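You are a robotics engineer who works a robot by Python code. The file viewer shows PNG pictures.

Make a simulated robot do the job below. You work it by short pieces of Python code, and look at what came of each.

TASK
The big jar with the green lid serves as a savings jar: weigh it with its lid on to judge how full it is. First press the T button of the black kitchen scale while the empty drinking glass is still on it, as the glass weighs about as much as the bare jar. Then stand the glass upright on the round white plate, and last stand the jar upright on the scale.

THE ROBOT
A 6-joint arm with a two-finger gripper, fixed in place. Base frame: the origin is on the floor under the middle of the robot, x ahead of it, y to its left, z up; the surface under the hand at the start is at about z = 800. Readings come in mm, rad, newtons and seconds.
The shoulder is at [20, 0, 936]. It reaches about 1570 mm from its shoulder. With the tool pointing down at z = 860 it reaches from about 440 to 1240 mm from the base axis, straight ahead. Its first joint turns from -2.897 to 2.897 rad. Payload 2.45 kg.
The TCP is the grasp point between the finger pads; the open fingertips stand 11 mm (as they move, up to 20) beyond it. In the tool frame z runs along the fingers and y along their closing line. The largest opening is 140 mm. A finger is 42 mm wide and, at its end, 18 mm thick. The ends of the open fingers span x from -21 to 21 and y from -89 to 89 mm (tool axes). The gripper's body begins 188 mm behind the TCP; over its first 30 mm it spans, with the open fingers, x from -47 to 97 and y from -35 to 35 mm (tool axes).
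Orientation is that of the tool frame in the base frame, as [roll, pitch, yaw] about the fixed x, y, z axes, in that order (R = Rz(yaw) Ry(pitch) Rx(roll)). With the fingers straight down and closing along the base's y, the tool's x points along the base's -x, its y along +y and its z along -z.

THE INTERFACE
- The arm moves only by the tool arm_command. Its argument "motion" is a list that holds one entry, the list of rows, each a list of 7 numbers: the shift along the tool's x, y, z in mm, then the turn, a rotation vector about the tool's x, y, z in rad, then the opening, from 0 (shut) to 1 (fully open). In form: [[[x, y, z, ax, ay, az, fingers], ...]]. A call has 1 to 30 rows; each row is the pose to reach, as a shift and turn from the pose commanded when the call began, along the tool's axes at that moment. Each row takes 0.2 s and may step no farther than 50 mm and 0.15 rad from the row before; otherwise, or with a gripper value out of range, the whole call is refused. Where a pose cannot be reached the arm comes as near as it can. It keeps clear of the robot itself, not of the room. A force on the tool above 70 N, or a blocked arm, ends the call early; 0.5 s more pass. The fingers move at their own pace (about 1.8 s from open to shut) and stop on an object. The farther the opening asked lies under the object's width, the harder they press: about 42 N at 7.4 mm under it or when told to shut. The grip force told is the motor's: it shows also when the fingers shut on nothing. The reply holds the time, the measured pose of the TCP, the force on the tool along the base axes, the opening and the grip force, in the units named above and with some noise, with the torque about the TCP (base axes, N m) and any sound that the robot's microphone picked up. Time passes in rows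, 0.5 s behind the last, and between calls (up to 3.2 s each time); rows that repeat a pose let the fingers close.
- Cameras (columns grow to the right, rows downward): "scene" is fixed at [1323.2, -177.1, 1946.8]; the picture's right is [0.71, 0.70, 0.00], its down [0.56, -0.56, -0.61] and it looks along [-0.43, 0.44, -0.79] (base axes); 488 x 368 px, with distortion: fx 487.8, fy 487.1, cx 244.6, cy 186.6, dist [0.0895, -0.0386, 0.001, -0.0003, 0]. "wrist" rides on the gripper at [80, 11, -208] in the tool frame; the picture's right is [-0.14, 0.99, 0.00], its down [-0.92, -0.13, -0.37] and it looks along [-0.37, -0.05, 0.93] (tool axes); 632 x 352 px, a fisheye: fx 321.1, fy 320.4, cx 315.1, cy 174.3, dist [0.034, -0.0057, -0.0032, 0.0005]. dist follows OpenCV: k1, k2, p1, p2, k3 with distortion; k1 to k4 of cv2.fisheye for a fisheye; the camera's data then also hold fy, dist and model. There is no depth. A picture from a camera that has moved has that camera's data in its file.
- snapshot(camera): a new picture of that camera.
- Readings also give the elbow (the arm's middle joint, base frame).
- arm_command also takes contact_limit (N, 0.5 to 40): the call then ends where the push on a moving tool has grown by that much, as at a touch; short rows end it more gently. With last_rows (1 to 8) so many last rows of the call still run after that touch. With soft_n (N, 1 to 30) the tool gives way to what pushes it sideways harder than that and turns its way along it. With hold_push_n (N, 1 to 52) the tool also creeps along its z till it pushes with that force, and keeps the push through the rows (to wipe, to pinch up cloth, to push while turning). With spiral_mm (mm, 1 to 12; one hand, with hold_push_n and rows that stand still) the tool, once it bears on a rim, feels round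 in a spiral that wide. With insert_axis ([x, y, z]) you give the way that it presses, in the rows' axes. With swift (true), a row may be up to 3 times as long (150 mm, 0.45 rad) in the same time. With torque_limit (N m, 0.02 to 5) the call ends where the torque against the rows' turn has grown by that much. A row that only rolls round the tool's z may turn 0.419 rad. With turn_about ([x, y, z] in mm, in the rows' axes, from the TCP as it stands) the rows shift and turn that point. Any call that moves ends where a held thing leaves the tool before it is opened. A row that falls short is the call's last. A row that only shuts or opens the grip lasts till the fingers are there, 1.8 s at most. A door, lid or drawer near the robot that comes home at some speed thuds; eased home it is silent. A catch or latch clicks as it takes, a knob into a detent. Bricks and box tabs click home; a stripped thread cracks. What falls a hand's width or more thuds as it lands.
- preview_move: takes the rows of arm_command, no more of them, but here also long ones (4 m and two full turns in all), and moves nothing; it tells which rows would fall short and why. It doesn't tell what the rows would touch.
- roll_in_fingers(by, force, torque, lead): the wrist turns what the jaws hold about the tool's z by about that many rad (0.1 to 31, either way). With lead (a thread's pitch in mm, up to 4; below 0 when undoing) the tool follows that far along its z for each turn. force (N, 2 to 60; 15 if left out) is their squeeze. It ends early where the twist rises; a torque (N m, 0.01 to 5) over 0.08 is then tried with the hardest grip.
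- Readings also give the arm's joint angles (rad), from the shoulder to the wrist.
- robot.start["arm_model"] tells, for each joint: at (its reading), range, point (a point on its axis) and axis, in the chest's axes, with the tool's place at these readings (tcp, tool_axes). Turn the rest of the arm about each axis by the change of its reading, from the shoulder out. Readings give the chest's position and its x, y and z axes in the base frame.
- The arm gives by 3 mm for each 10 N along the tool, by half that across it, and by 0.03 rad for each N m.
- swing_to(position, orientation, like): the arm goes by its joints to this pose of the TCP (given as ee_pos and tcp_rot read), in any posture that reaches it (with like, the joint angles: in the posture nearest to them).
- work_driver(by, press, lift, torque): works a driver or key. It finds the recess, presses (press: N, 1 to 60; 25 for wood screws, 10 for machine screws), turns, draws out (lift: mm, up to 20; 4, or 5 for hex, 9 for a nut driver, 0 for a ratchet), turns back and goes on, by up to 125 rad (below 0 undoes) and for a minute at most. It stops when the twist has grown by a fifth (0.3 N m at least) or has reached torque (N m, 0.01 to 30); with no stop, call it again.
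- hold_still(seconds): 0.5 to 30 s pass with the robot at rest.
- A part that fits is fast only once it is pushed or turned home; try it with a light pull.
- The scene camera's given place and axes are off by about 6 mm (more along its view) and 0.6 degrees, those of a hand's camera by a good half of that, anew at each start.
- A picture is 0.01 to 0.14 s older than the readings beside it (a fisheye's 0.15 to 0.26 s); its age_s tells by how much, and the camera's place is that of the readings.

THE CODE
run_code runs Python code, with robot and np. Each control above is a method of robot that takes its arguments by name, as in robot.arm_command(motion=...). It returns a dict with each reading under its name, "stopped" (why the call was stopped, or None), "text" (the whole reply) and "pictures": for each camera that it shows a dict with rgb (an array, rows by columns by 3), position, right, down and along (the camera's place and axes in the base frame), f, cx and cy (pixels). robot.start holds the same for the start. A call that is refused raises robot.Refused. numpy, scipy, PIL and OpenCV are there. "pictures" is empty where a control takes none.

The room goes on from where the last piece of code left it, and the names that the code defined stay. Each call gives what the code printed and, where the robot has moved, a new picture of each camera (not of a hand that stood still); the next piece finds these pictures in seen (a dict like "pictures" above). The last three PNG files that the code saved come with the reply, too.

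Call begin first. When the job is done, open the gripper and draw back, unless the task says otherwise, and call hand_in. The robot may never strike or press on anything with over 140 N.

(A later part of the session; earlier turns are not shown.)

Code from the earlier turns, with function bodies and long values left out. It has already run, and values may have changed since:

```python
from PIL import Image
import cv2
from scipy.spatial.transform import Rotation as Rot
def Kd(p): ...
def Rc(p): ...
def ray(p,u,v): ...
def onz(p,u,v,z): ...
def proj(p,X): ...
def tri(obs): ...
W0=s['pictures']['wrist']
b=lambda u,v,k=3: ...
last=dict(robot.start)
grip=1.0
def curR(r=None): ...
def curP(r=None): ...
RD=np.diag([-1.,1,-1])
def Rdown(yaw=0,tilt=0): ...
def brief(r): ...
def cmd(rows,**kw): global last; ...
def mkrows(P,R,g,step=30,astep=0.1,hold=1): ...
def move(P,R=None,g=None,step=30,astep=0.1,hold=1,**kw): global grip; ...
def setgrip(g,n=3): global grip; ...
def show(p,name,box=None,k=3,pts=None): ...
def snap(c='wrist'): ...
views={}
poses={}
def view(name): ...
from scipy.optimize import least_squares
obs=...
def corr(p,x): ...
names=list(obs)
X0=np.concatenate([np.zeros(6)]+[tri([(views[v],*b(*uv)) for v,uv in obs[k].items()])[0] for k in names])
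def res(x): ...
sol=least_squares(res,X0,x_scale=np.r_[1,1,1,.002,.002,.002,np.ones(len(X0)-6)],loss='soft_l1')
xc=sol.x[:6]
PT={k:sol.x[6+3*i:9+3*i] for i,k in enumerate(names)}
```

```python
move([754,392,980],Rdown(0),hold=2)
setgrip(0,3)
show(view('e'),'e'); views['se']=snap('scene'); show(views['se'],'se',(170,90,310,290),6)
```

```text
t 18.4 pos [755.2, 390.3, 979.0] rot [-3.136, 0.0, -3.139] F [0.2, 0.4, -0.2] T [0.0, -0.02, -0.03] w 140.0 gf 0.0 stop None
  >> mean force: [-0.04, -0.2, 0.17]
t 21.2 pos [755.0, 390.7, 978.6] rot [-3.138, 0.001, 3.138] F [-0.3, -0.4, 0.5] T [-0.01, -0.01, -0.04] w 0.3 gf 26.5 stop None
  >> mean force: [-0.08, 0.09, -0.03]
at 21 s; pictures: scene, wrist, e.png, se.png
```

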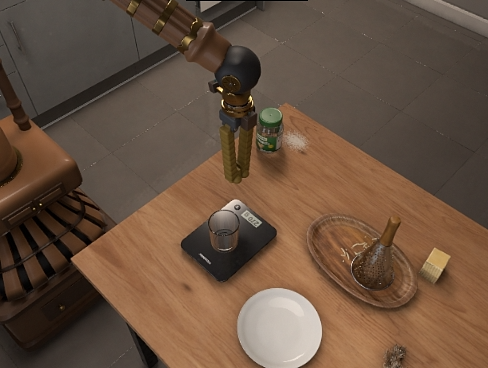

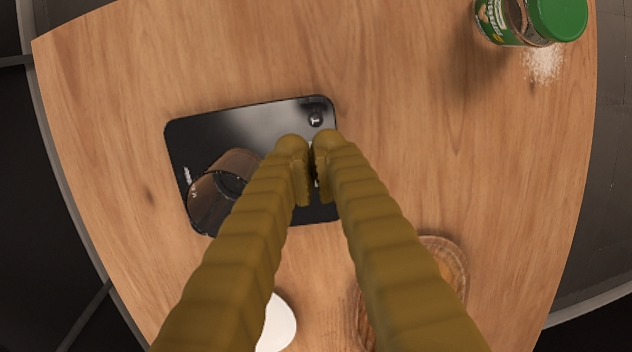

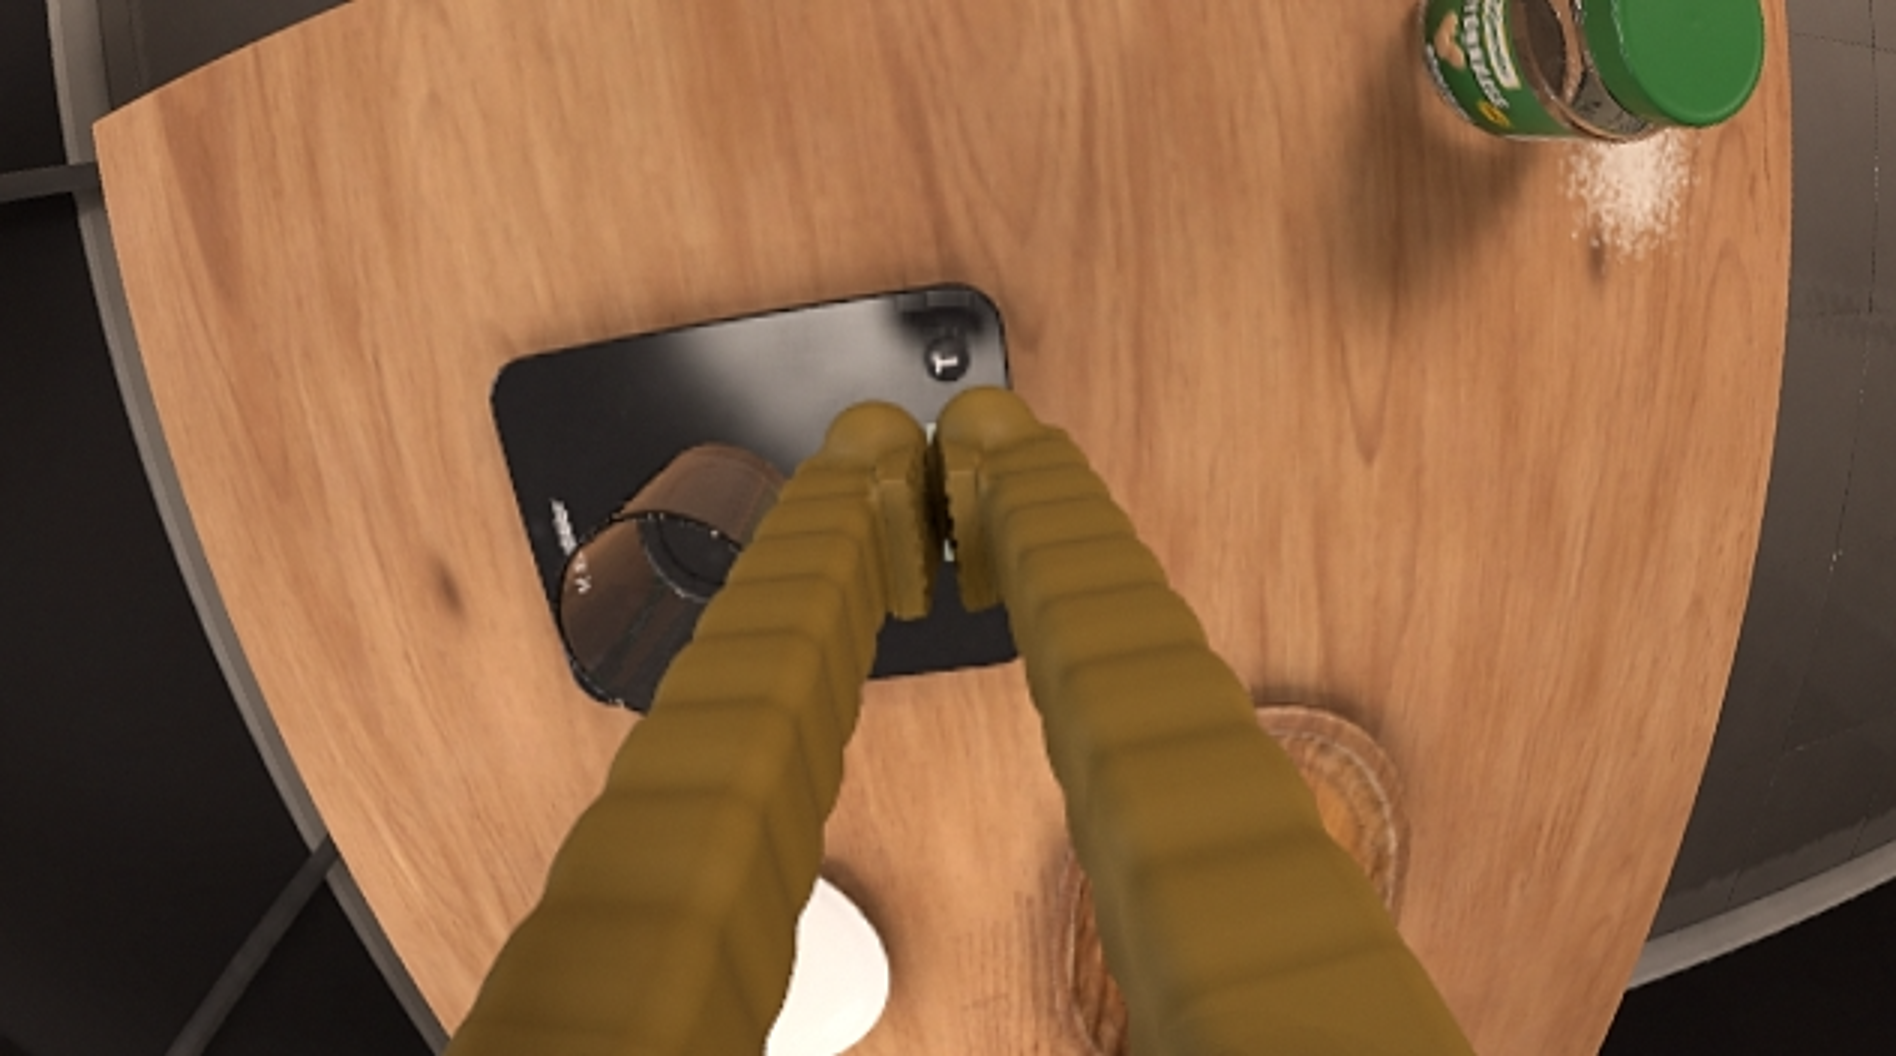

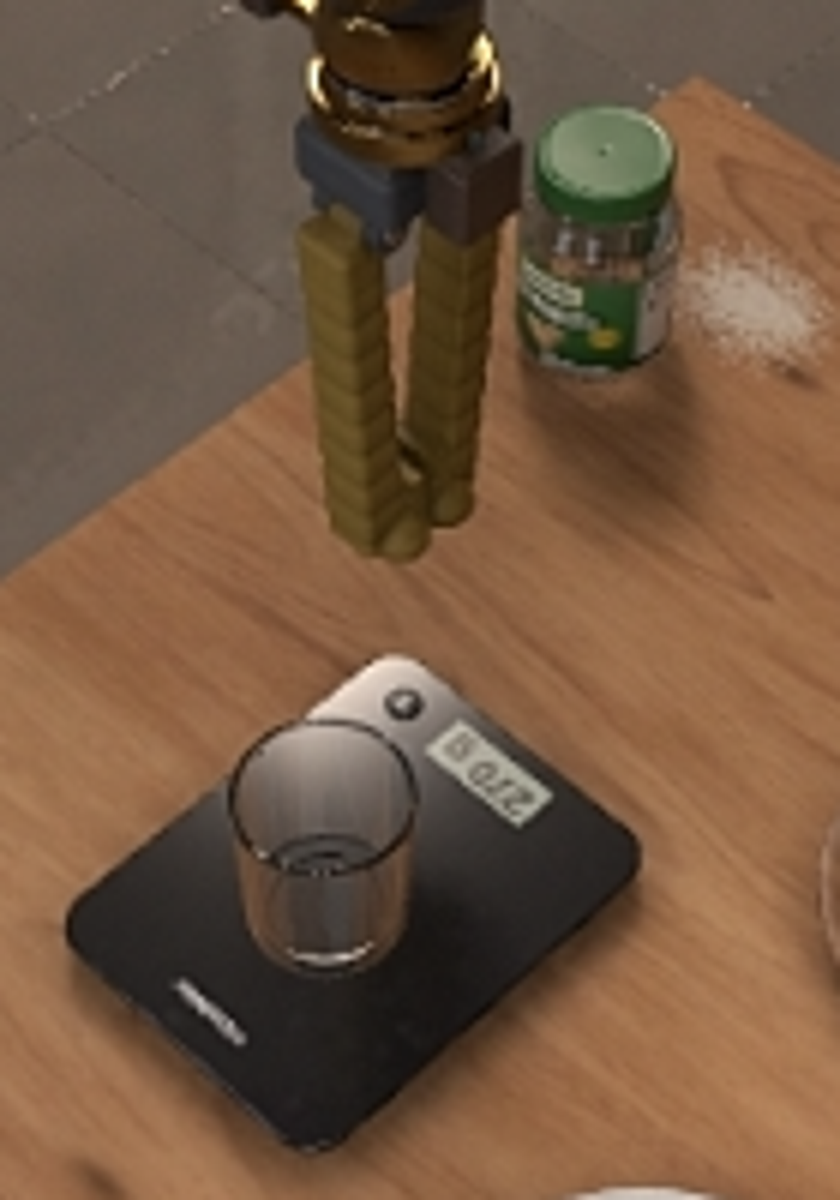

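```python
show(views['e'],'e1',(255,95,375,225),8)
E=corr(views['e'],xc); Re=curR(poses['e']); Pe=curP(poses['e'])
def toolray(p,pose,u,v):
    o,r=ray(p,u,v); R=curR(pose); return R.T@(o-curP(pose)),R.T@r
for nm,uv in dict(Lc=(875,450),Rc=(987,437),Ltop=(872,401),Rtop=(983,387),Ll=(825,452),Lr=(925,445),Rl=(937,440),Rr=(1037,430)).items():
    o,r=toolray(E,poses['e'],*b(*uv))
    print(nm,[ (o+r*(z-o[2])/r[2]).round(1) for z in (0,8,16)])
print(o)
show(views['sd'],'sd',(190,110,280,220),9)
show(views['sc'],'sc',(190,90,290,220),9)
```

```text
Lc [array([ 16.9, -12.3,   0. ]), array([ 14.5, -13.3,   8. ]), array([ 12.2, -14.2,  16. ])]
Rc [array([16.4, 12.9,  0. ]), array([14. , 12.9,  8. ]), array([11.6, 13. , 16. ])]
Ltop [array([ 28.2, -11.2,   0. ]), array([ 26.3, -12.1,   8. ]), array([ 24.3, -12.9,  16. ])]
Rtop [array([27.9, 13.5,  0. ]), array([26. , 13.5,  8. ]), array([24. , 13.6, 16. ])]
Ll [array([ 18. , -23.6,   0. ]), array([ 15.7, -25. ,   8. ]), array([ 13.4, -26.3,  16. ])]
Lr [array([16.4, -1.1,  0. ]), array([14.1, -1.6,  8. ]), array([11.7, -2.1, 16. ])]
Rl [array([17.2,  1.7, -0. ]), array([14.9,  1.4,  8. ]), array([12.5,  1. , 16. ])]
Rr [array([16.5, 24.2,  0. ]), array([14.1, 24.7,  8. ]), array([11.7, 25.1, 16. ])]
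[  77.50043453   11.54656797 -206.43929771]
at 21 s; pictures: e1.png, sd.png, sc.png
```

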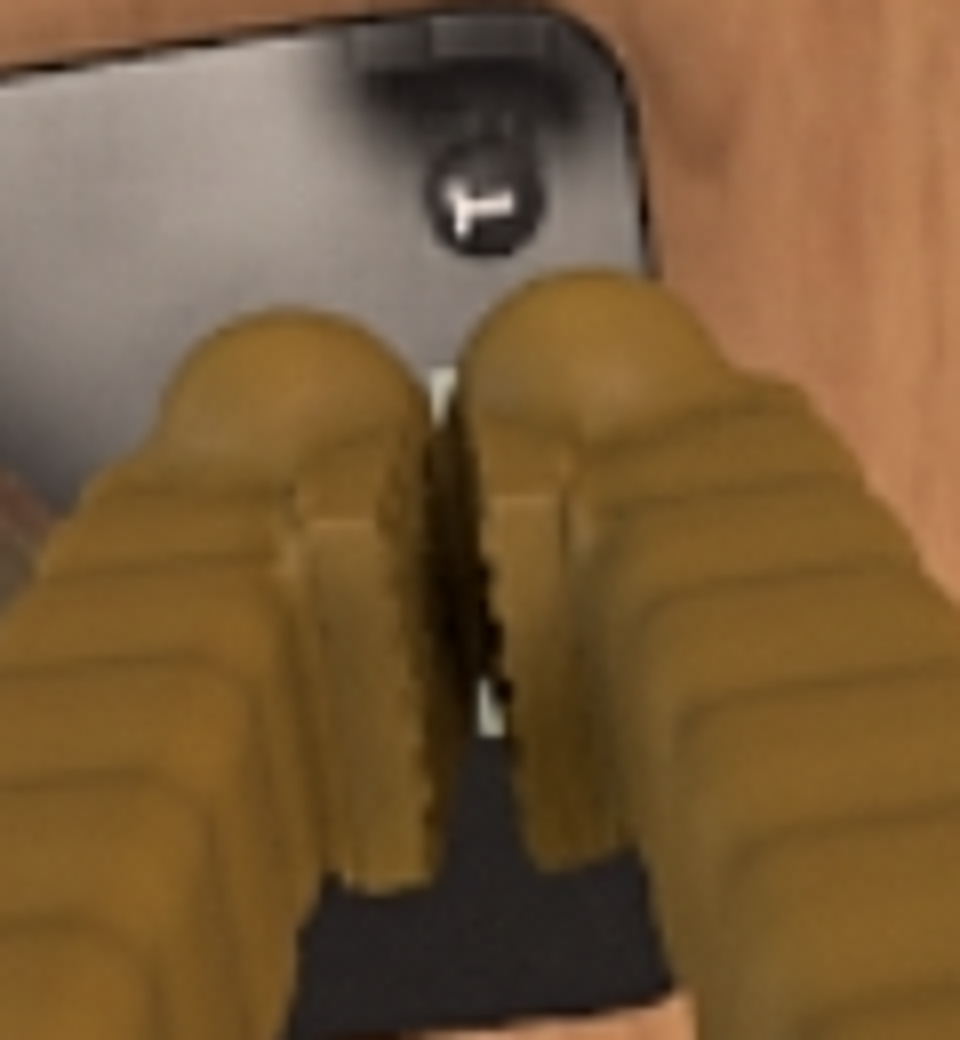

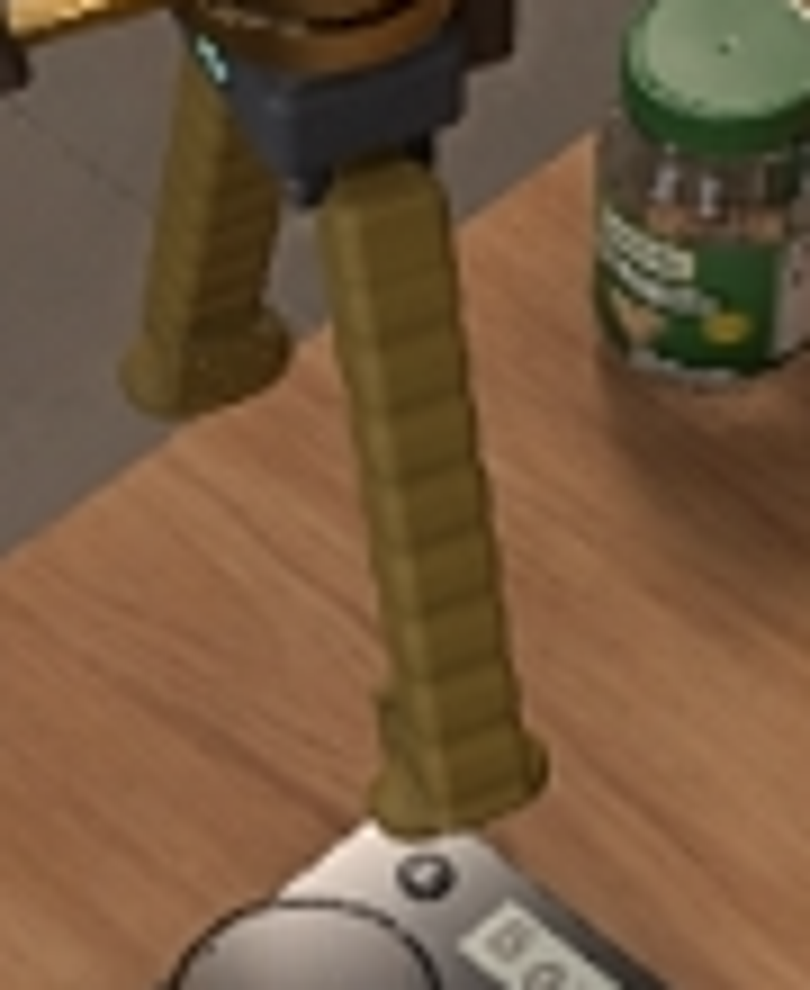

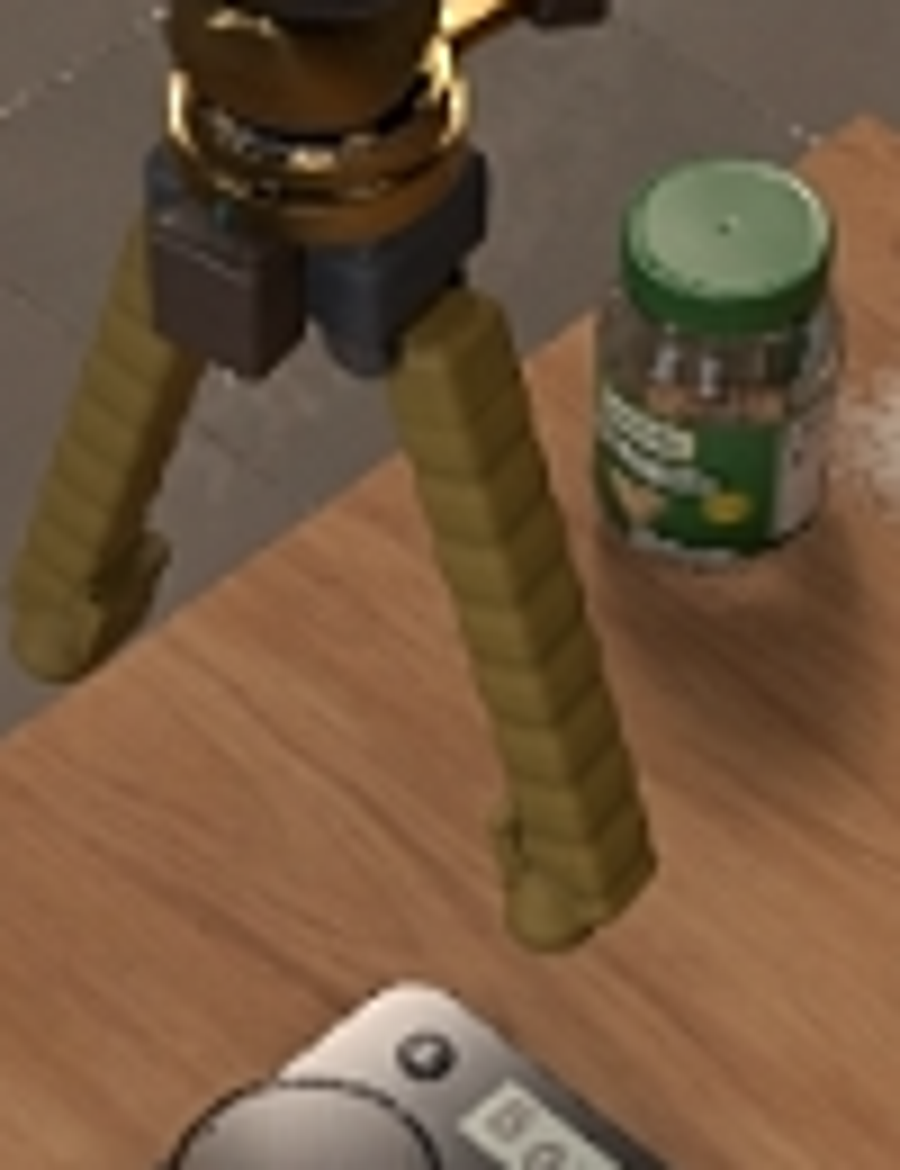

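```python
CV=lambda v: corr(views[v],xc)
def fitcircle(pts,x0):
    rays=[ray(CV(v),*b(*uv)) for v,l in pts.items() for uv in l]
    def f(x): return [np.linalg.norm((o+r*(x[2]-o[2])/r[2])[:2]-x[:2])-x[3] for o,r in rays]
    s_=least_squares(f,x0); return s_.x.round(1),s_.fun.round(1)
rim={'b':[(808,420),(1038,420),(922,535),(922,308),(842,503),(1003,502)],
     'c':[(965,562),(1183,560),(1075,461),(1072,661)],
     'd':[(607,310),(838,310),(724,195),(724,428)],
     'a':[(667,542),(846,542),(756,459),(757,626)]}
print(fitcircle(rim,[810,280,910,40]))
pl={'b':[(684,832),(1046,850),(857,707),(877,981)],'d':[(137,385),(437,450),(268,229),(318,605)],'a':[(910,873),(745,746),(785,974)],'c':[(1662,578),(1553,459)]}
print(fitcircle(pl,[1066,200,815,110]))
Rp=Rot.from_euler('x',8,degrees=True).as_matrix()@RD
tipL=np.array([0,-13.5,20.]); print(Rp@tipL,Rp@np.array([0,13.5,20]))
BT=PT['btn'].copy()
move(BT+[0,0,45]-Rp@tipL,Rp,hold=3,step=20)
show(view('f'),'f',(200,60,430,260),5,pts=proj(CV('f'),BT)); show(snap('scene'),'sf',(190,150,290,250),9)
```

```text
(array([808.9, 288.6, 903.8,  39.4]), array([ 0.1, -1.4, -0.7,  1.5, -0. , -1.9, -0.5,  0.8,  0.3, -0.2, -0.3,
        0.2, -1. ,  1. ,  0.6,  0.7, -0.6,  1.4]))
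(array([1066.9,  215.2,  817.5,   99.3]), array([ 0.3, -1.3,  1.2, -0.2, -2.4,  0.9, -0.5, -0.2, -2. , -0. ,  1.4,
        2.7,  0. ]))
[  0.         -10.58515691 -21.68419824] [  0.          16.15208095 -17.92652451]
t 23.5 pos [756.0, 403.2, 880.6] rot [3.0, 0.001, -3.139] F [0.2, -1.3, 0.2] T [0.03, -0.02, -0.01] w 0.3 gf 27.0 stop None
  >> mean force: [0.14, 0.09, -0.09]
at 24 s; pictures: scene, wrist, f.png, sf.png
```

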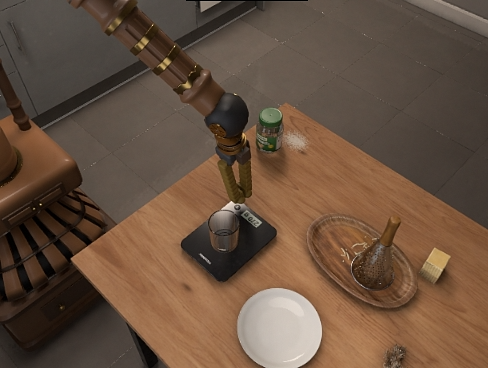

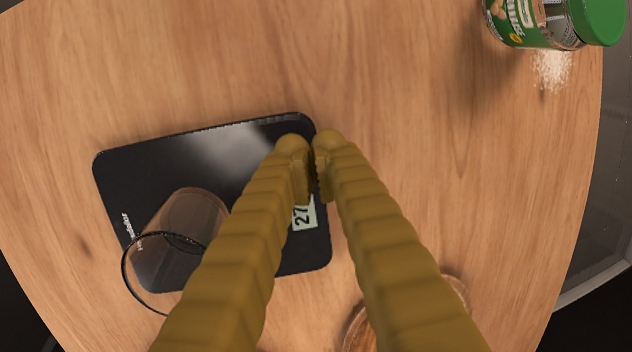

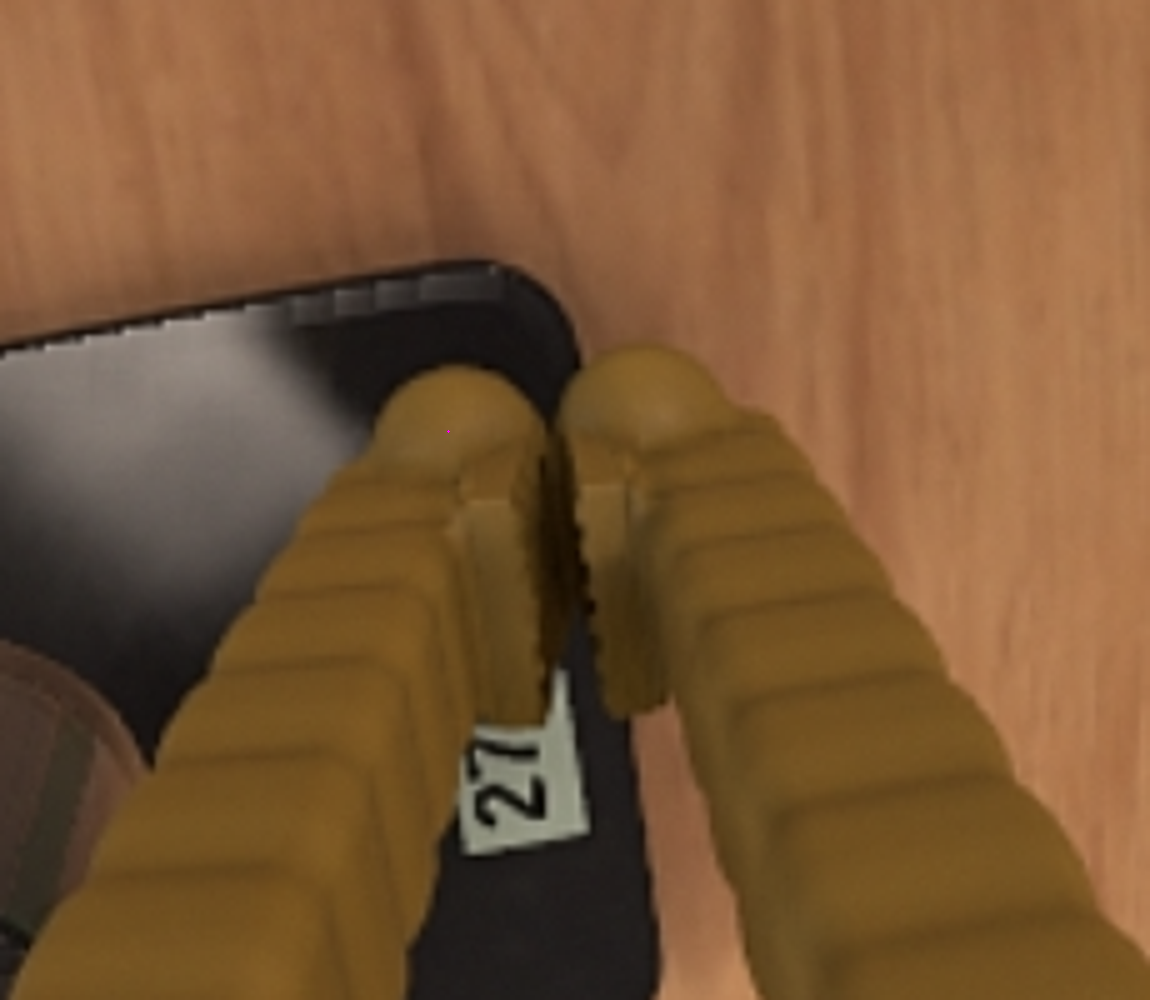

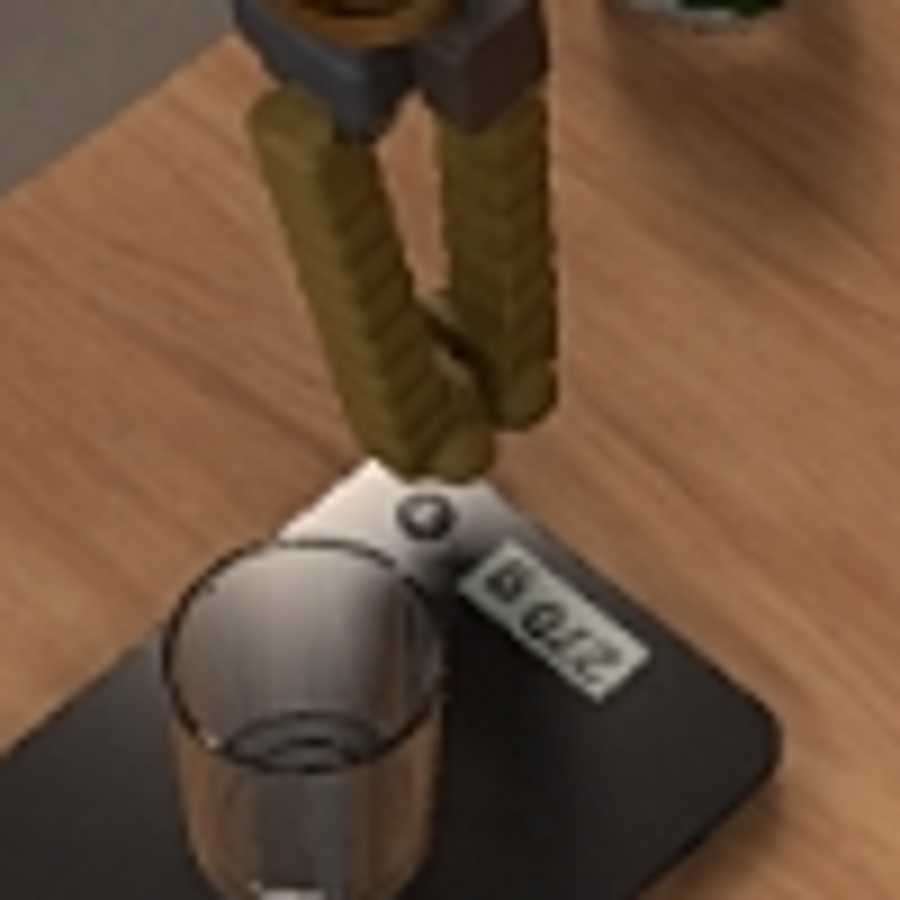

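```python
move(BT+[0,0,14]-Rp@tipL,Rp,hold=3,step=10,contact_limit=3)
show(snap('scene'),'sf',(190,150,290,250),9)
def press(depth,n,lim,back=(8,16,24)):
    R0=curR(); dn=R0.T@np.array([0,0,-1.])
    rows=[[*(dn*depth*(i+1)/n),0,0,0,grip] for i in range(n)]+[[*(dn*(depth-x)),0,0,0,grip] for x in back]
    return cmd(rows,contact_limit=lim,last_rows=len(back))
if last['stopped'] is None:
    r=press(25,25,4)
    print(r['text'])
show(snap('scene'),'sg',(190,150,290,250),9)
```

```text
t 25.8 pos [754.8, 402.7, 850.6] rot [3.0, 0.001, -3.139] F [0.6, -0.2, -0.5] T [0.0, 0.0, -0.03] w 0.3 gf 27.2 stop None
  >> mean force: [0.06, -0.23, 0.2]
t 30.2 pos [754.5, 401.9, 862.6] rot [3.0, 0.001, -3.139] F [-0.1, 0.2, 0.2] T [-0.01, -0.01, -0.01] w 0.3 gf 26.8 stop None
  >> a touch in row 14; it went on from row 26
  >> heard: click
time: 30.2
ee_pos: [754.5, 401.9, 862.6]
tcp_rot: [3.0, 0.001, -3.139]
force: [-0.1, 0.2, 0.2]
torque: [-0.01, -0.01, -0.01]
width: 0.3
grip_force: 26.8
joint angles: [-0.454, 0.51, 0.0, 1.819, 0.185, 0.759, 0.321]
elbow: [365.6, 168.5, 1521.2]
joints allow a turn about the tool's z of: [2.618, -3.316]
a touch in row 14; it went on from row 26
chest position: [0.2, -0.2, 935.2]
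chest axes: [[1.0, -0.0004, -0.0001], [0.0004, 1.0, -0.0001], [0.0001, 0.0001, 1.0]]
heard: click
at 30 s; pictures: scene, wrist, sf.png, sg.png
```

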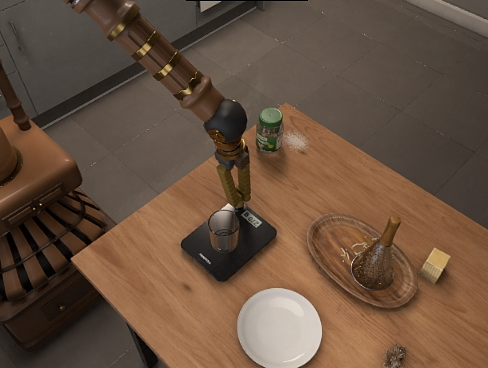

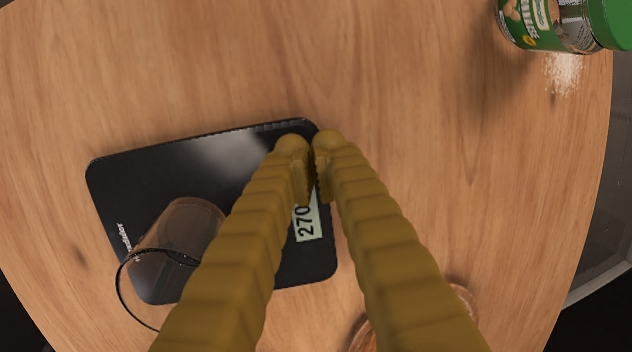

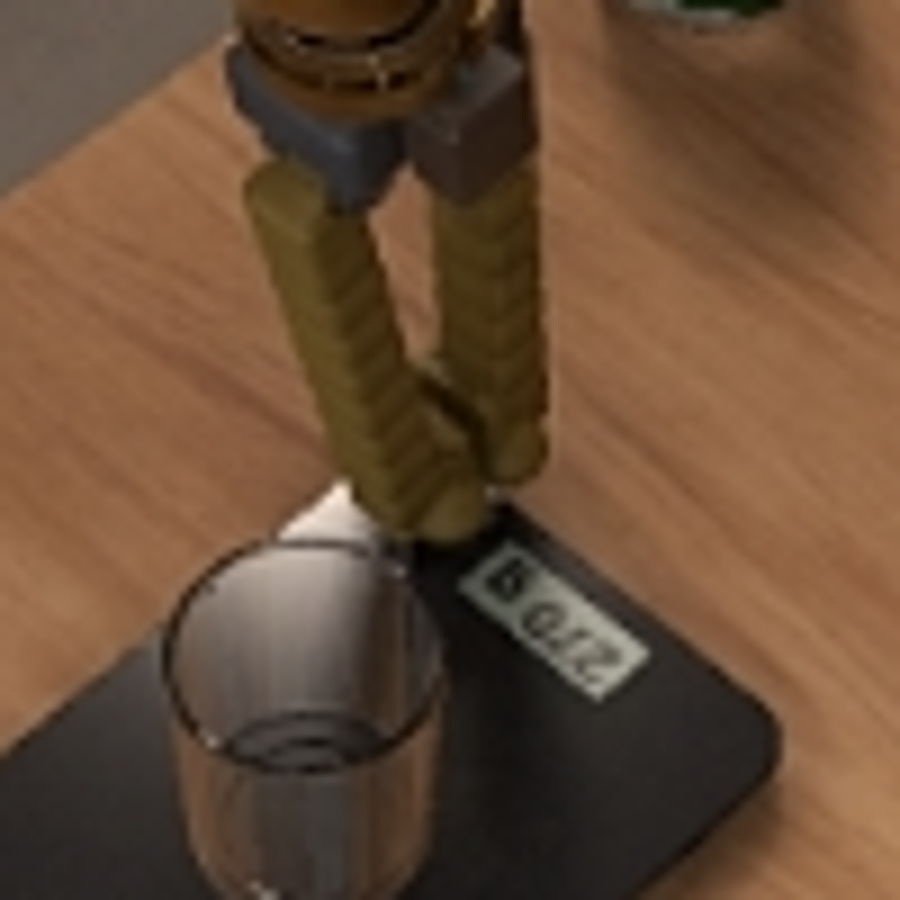

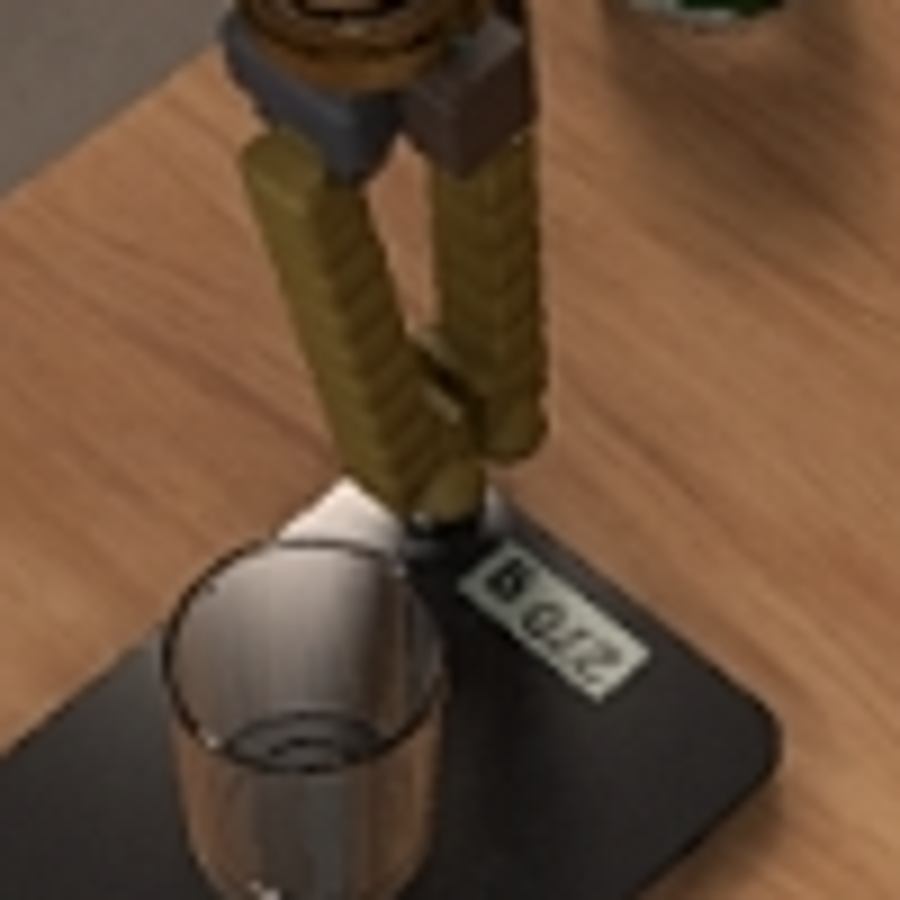

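```python
r=robot.hold_still(seconds=2); last=r; brief(r)
show(snap('scene'),'sg',(190,150,290,250),9)
```

```text
t 32.2 pos [754.4, 402.2, 862.8] rot [3.0, 0.001, -3.139] F [0.2, 0.6, 0.6] T [0.0, -0.02, -0.03] w 0.3 gf 26.7 stop None
  >> mean force: [-0.1, -0.19, -0.08]
at 32 s; pictures: scene, wrist, sg.png
```

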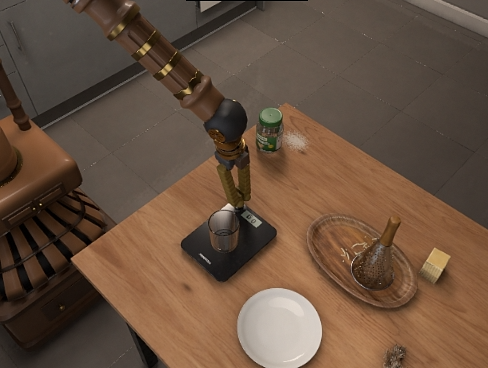

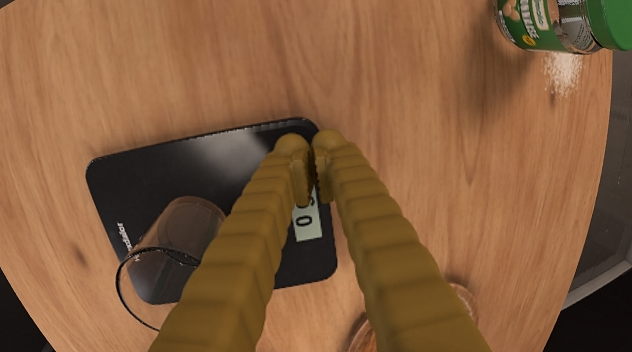

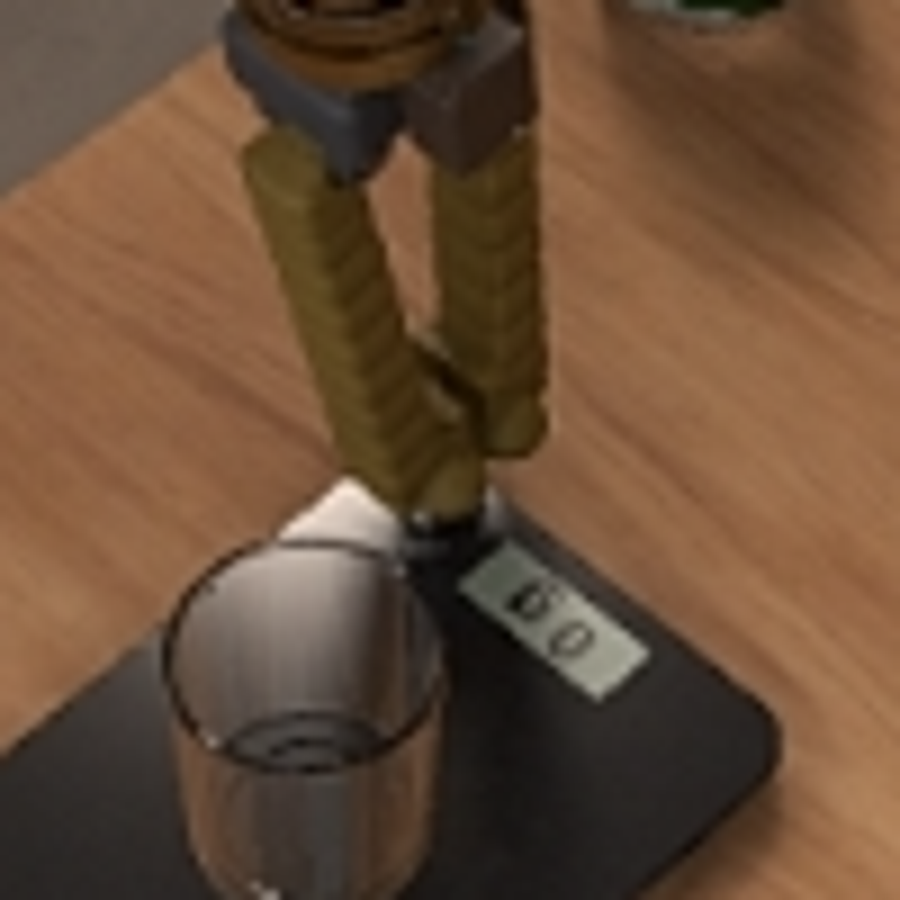

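```python
move([760,395,975],Rdown(0),step=25)
move([809,288.6,965],Rdown(0),g=1.0,hold=5,step=20)
r=robot.hold_still(seconds=0.6); last=r; brief(r)
view('g')
th=np.linspace(0,2*np.pi,48,endpoint=False)
circ=lambda c,r_: np.c_[c[0]+r_*np.cos(th),c[1]+r_*np.sin(th),np.full(len(th),c[2])]
show(views['g'],'g',(200,40,440,240),5,pts=proj(CV('g'),circ([808.9,288.6,903.8],39.4)))
```

```text
t 34.0 pos [759.0, 395.3, 973.4] rot [3.139, 0.003, 3.135] F [0.0, -0.1, -0.5] T [-0.02, 0.0, 0.0] w 0.3 gf 26.4 stop None
t 36.9 pos [811.7, 288.7, 966.5] rot [-3.135, -0.007, -3.139] F [0.3, 0.2, 0.1] T [0.03, 0.04, -0.02] w 139.8 gf 0.1 stop None
  >> mean force: [0.11, 0.05, 0.19]
t 37.5 pos [811.7, 288.7, 966.5] rot [-3.135, -0.007, -3.139] F [-0.5, 0.8, 0.1] T [-0.01, 0.0, 0.01] w 139.8 gf 0.0 stop None
  >> mean force: [-0.09, -0.14, 0.0]
at 38 s; pictures: scene, wrist, g.png
```

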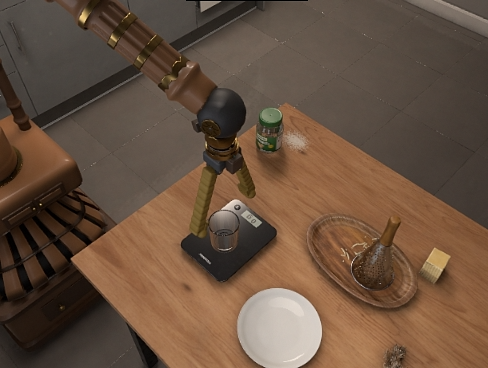

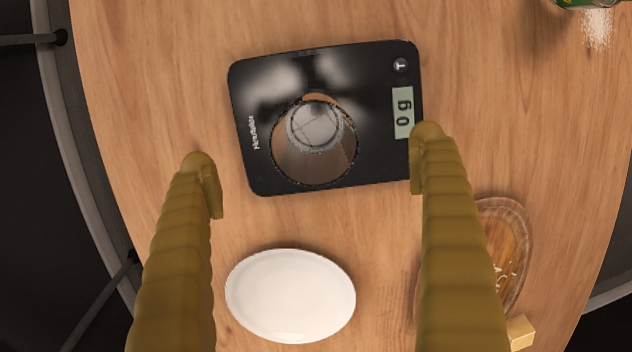

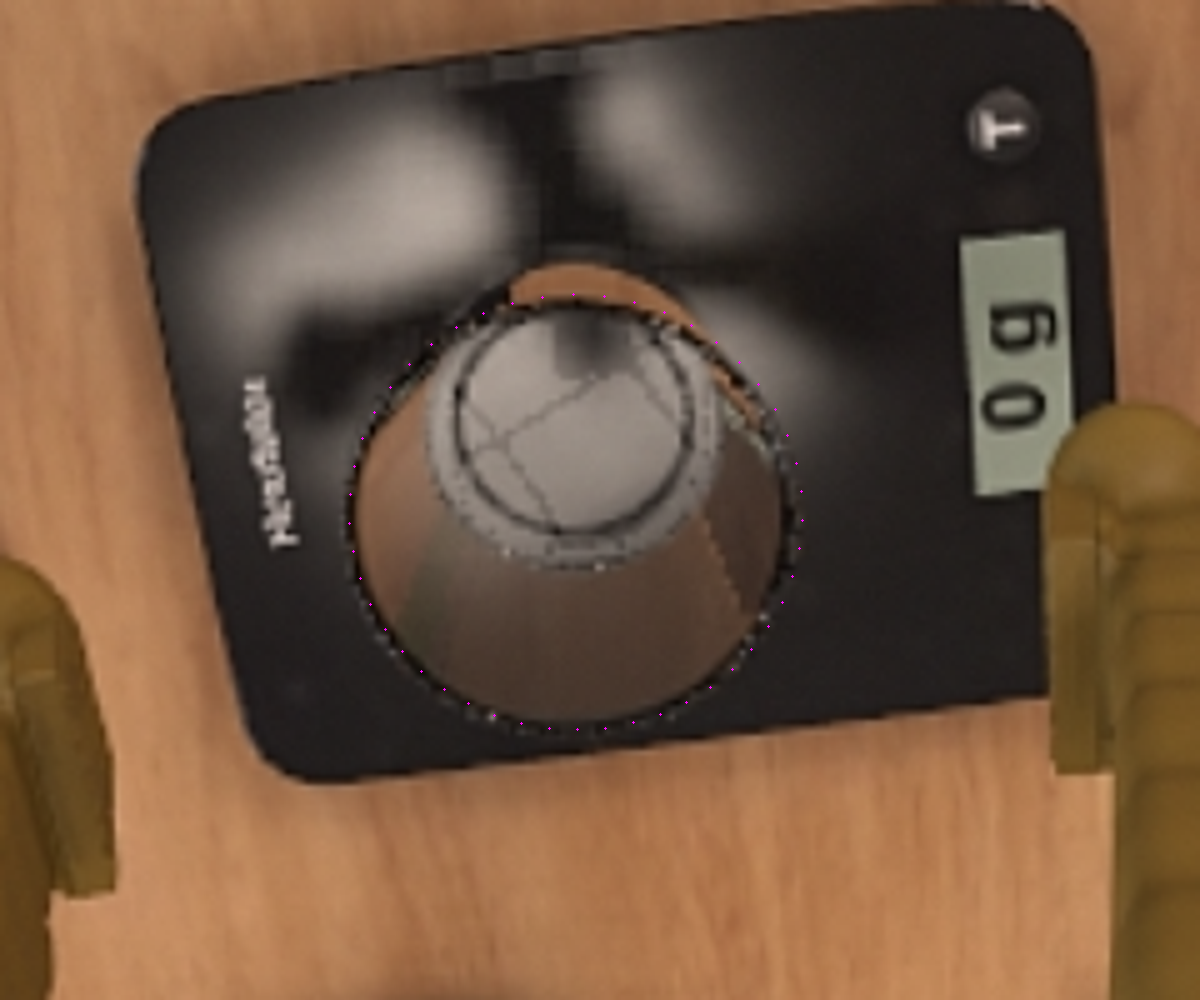

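```python
G=np.array([809,288.2,870])
move([809,288.2,925],Rdown(0),step=15,hold=2)
move(G,Rdown(0),step=10,hold=2,contact_limit=4)
if last['stopped'] is None:
    move(G,Rdown(0),g=92/140,hold=5)
show(view('h'),'h',(200,60,440,300),4)
```

```text
t 38.6 pos [808.6, 289.3, 926.1] rot [3.141, 0.0, -3.138] F [0.0, 0.4, -0.5] T [0.02, 0.01, 0.03] w 139.8 gf 0.1 stop None
  >> mean force: [0.23, 0.05, -0.42]
t 41.8 pos [808.1, 287.8, 868.4] rot [3.137, 0.002, 3.135] F [0.2, -0.4, 0.1] T [0.02, 0.01, -0.02] w 139.8 gf 0.0 stop None
  >> mean force: [0.12, 0.09, 0.23]
t 43.1 pos [807.0, 288.4, 871.9] rot [-3.139, -0.004, -3.136] F [0.2, 0.1, 0.2] T [0.02, 0.02, 0.03] w 92.5 gf 0.1 stop None
  >> mean force: [-0.21, -0.05, -0.11]
at 43 s; pictures: scene, wrist, h.png
```

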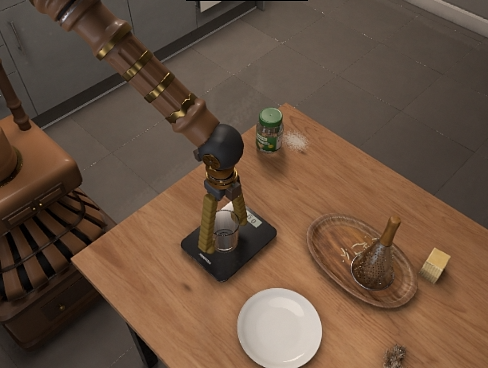

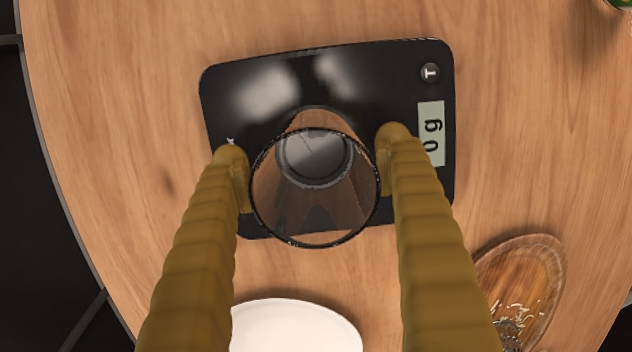

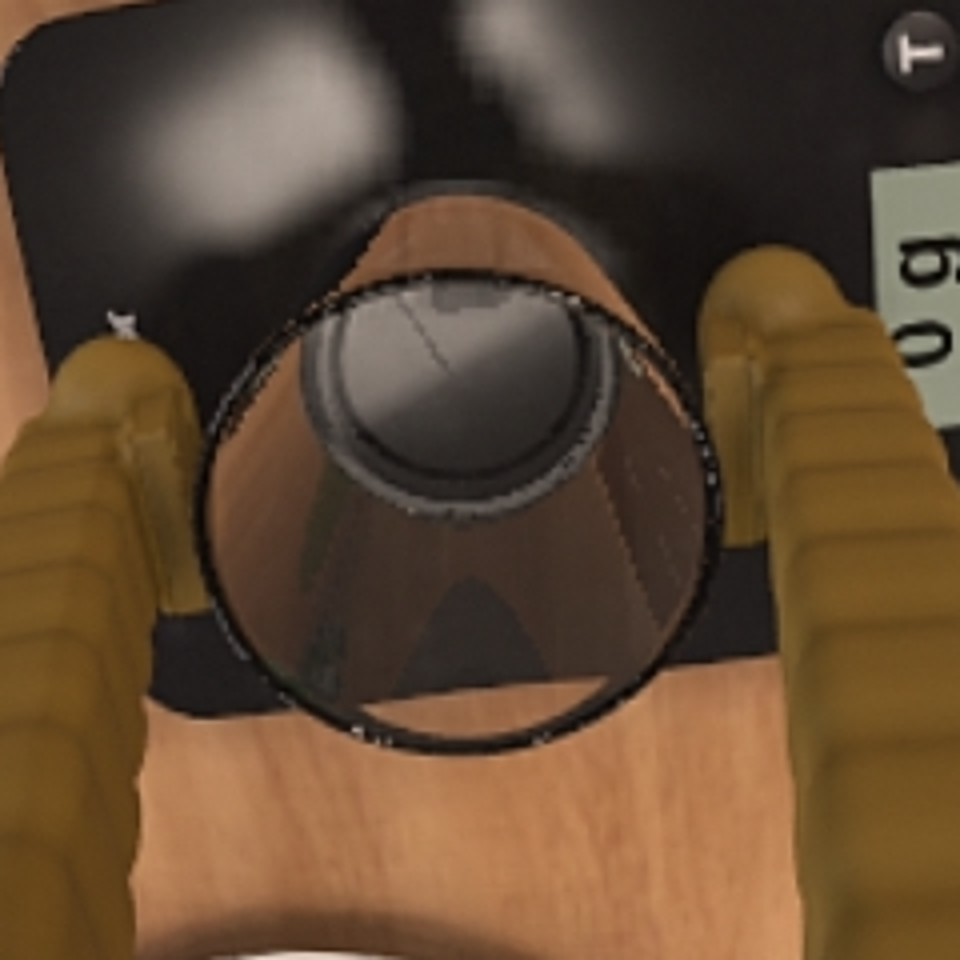

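```python
def cb(u,v,box,k): return ((u+.5)/k-.5+box[0],(v+.5)/k-.5+box[1])
def fitz(p,uvs,z,x0):
    P=np.array([onz(p,u,v,z)[:2] for u,v in uvs])
    s_=least_squares(lambda x:np.linalg.norm(P-x[:2],axis=1)-x[2],x0); return s_.x.round(1)
for z in (901,904,907): print(z,fitz(CV('h'),[cb(*q,(200,60),4) for q in [(195,515),(724,505),(455,268),(462,756)]],z,[809,288,40]))
print(poses['h']['ee_pos'])
```

```text
901 [811.3 288.7  40.5]
904 [809.9 288.8  39.8]
907 [808.6 289.   39.2]
[807.0, 288.4, 871.9]
at 43 s; pictures: none, as the robot has not moved
```

```python
move([809.3,288.7,870.5],curR(),hold=2)
for w in (80,76,72.5):
    setgrip(w/140,3)
    if last['grip_force']>14: break
```

```text
t 43.8 pos [811.2, 287.7, 869.7] rot [-3.139, -0.006, -3.136] F [-0.1, -0.4, 0.2] T [-0.04, 0.04, 0.02] w 92.5 gf 0.0 stop None
  >> mean force: [-0.04, -0.05, 0.1]
t 45.2 pos [810.8, 289.3, 870.0] rot [-3.139, -0.006, -3.136] F [-0.4, 0.8, 1.5] T [-0.01, -0.01, 0.02] w 83.5 gf 15.2 stop None
  >> mean force: [-0.48, -0.31, 0.76]
at 45 s; pictures: scene, wrist
```

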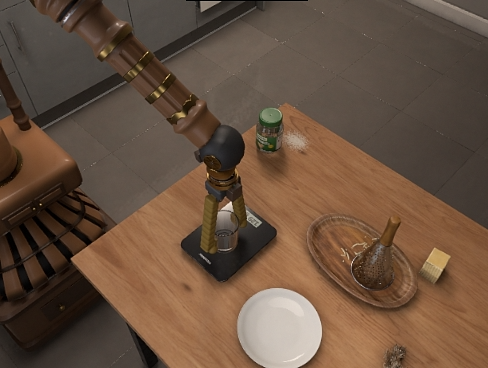

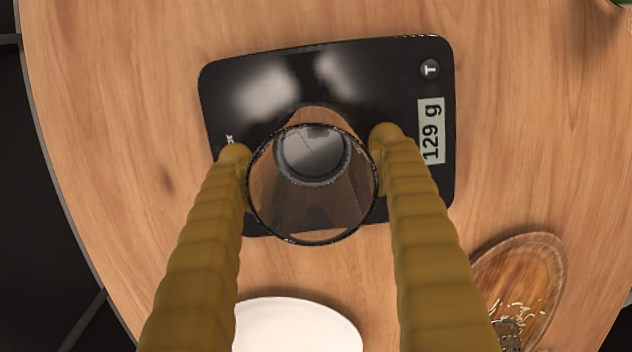

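```python
show(view('i'),'i',(210,90,420,270),6)
show(snap('scene'),'si',(180,170,280,270),9)
```

```text
at 45 s; pictures: i.png, si.png
```

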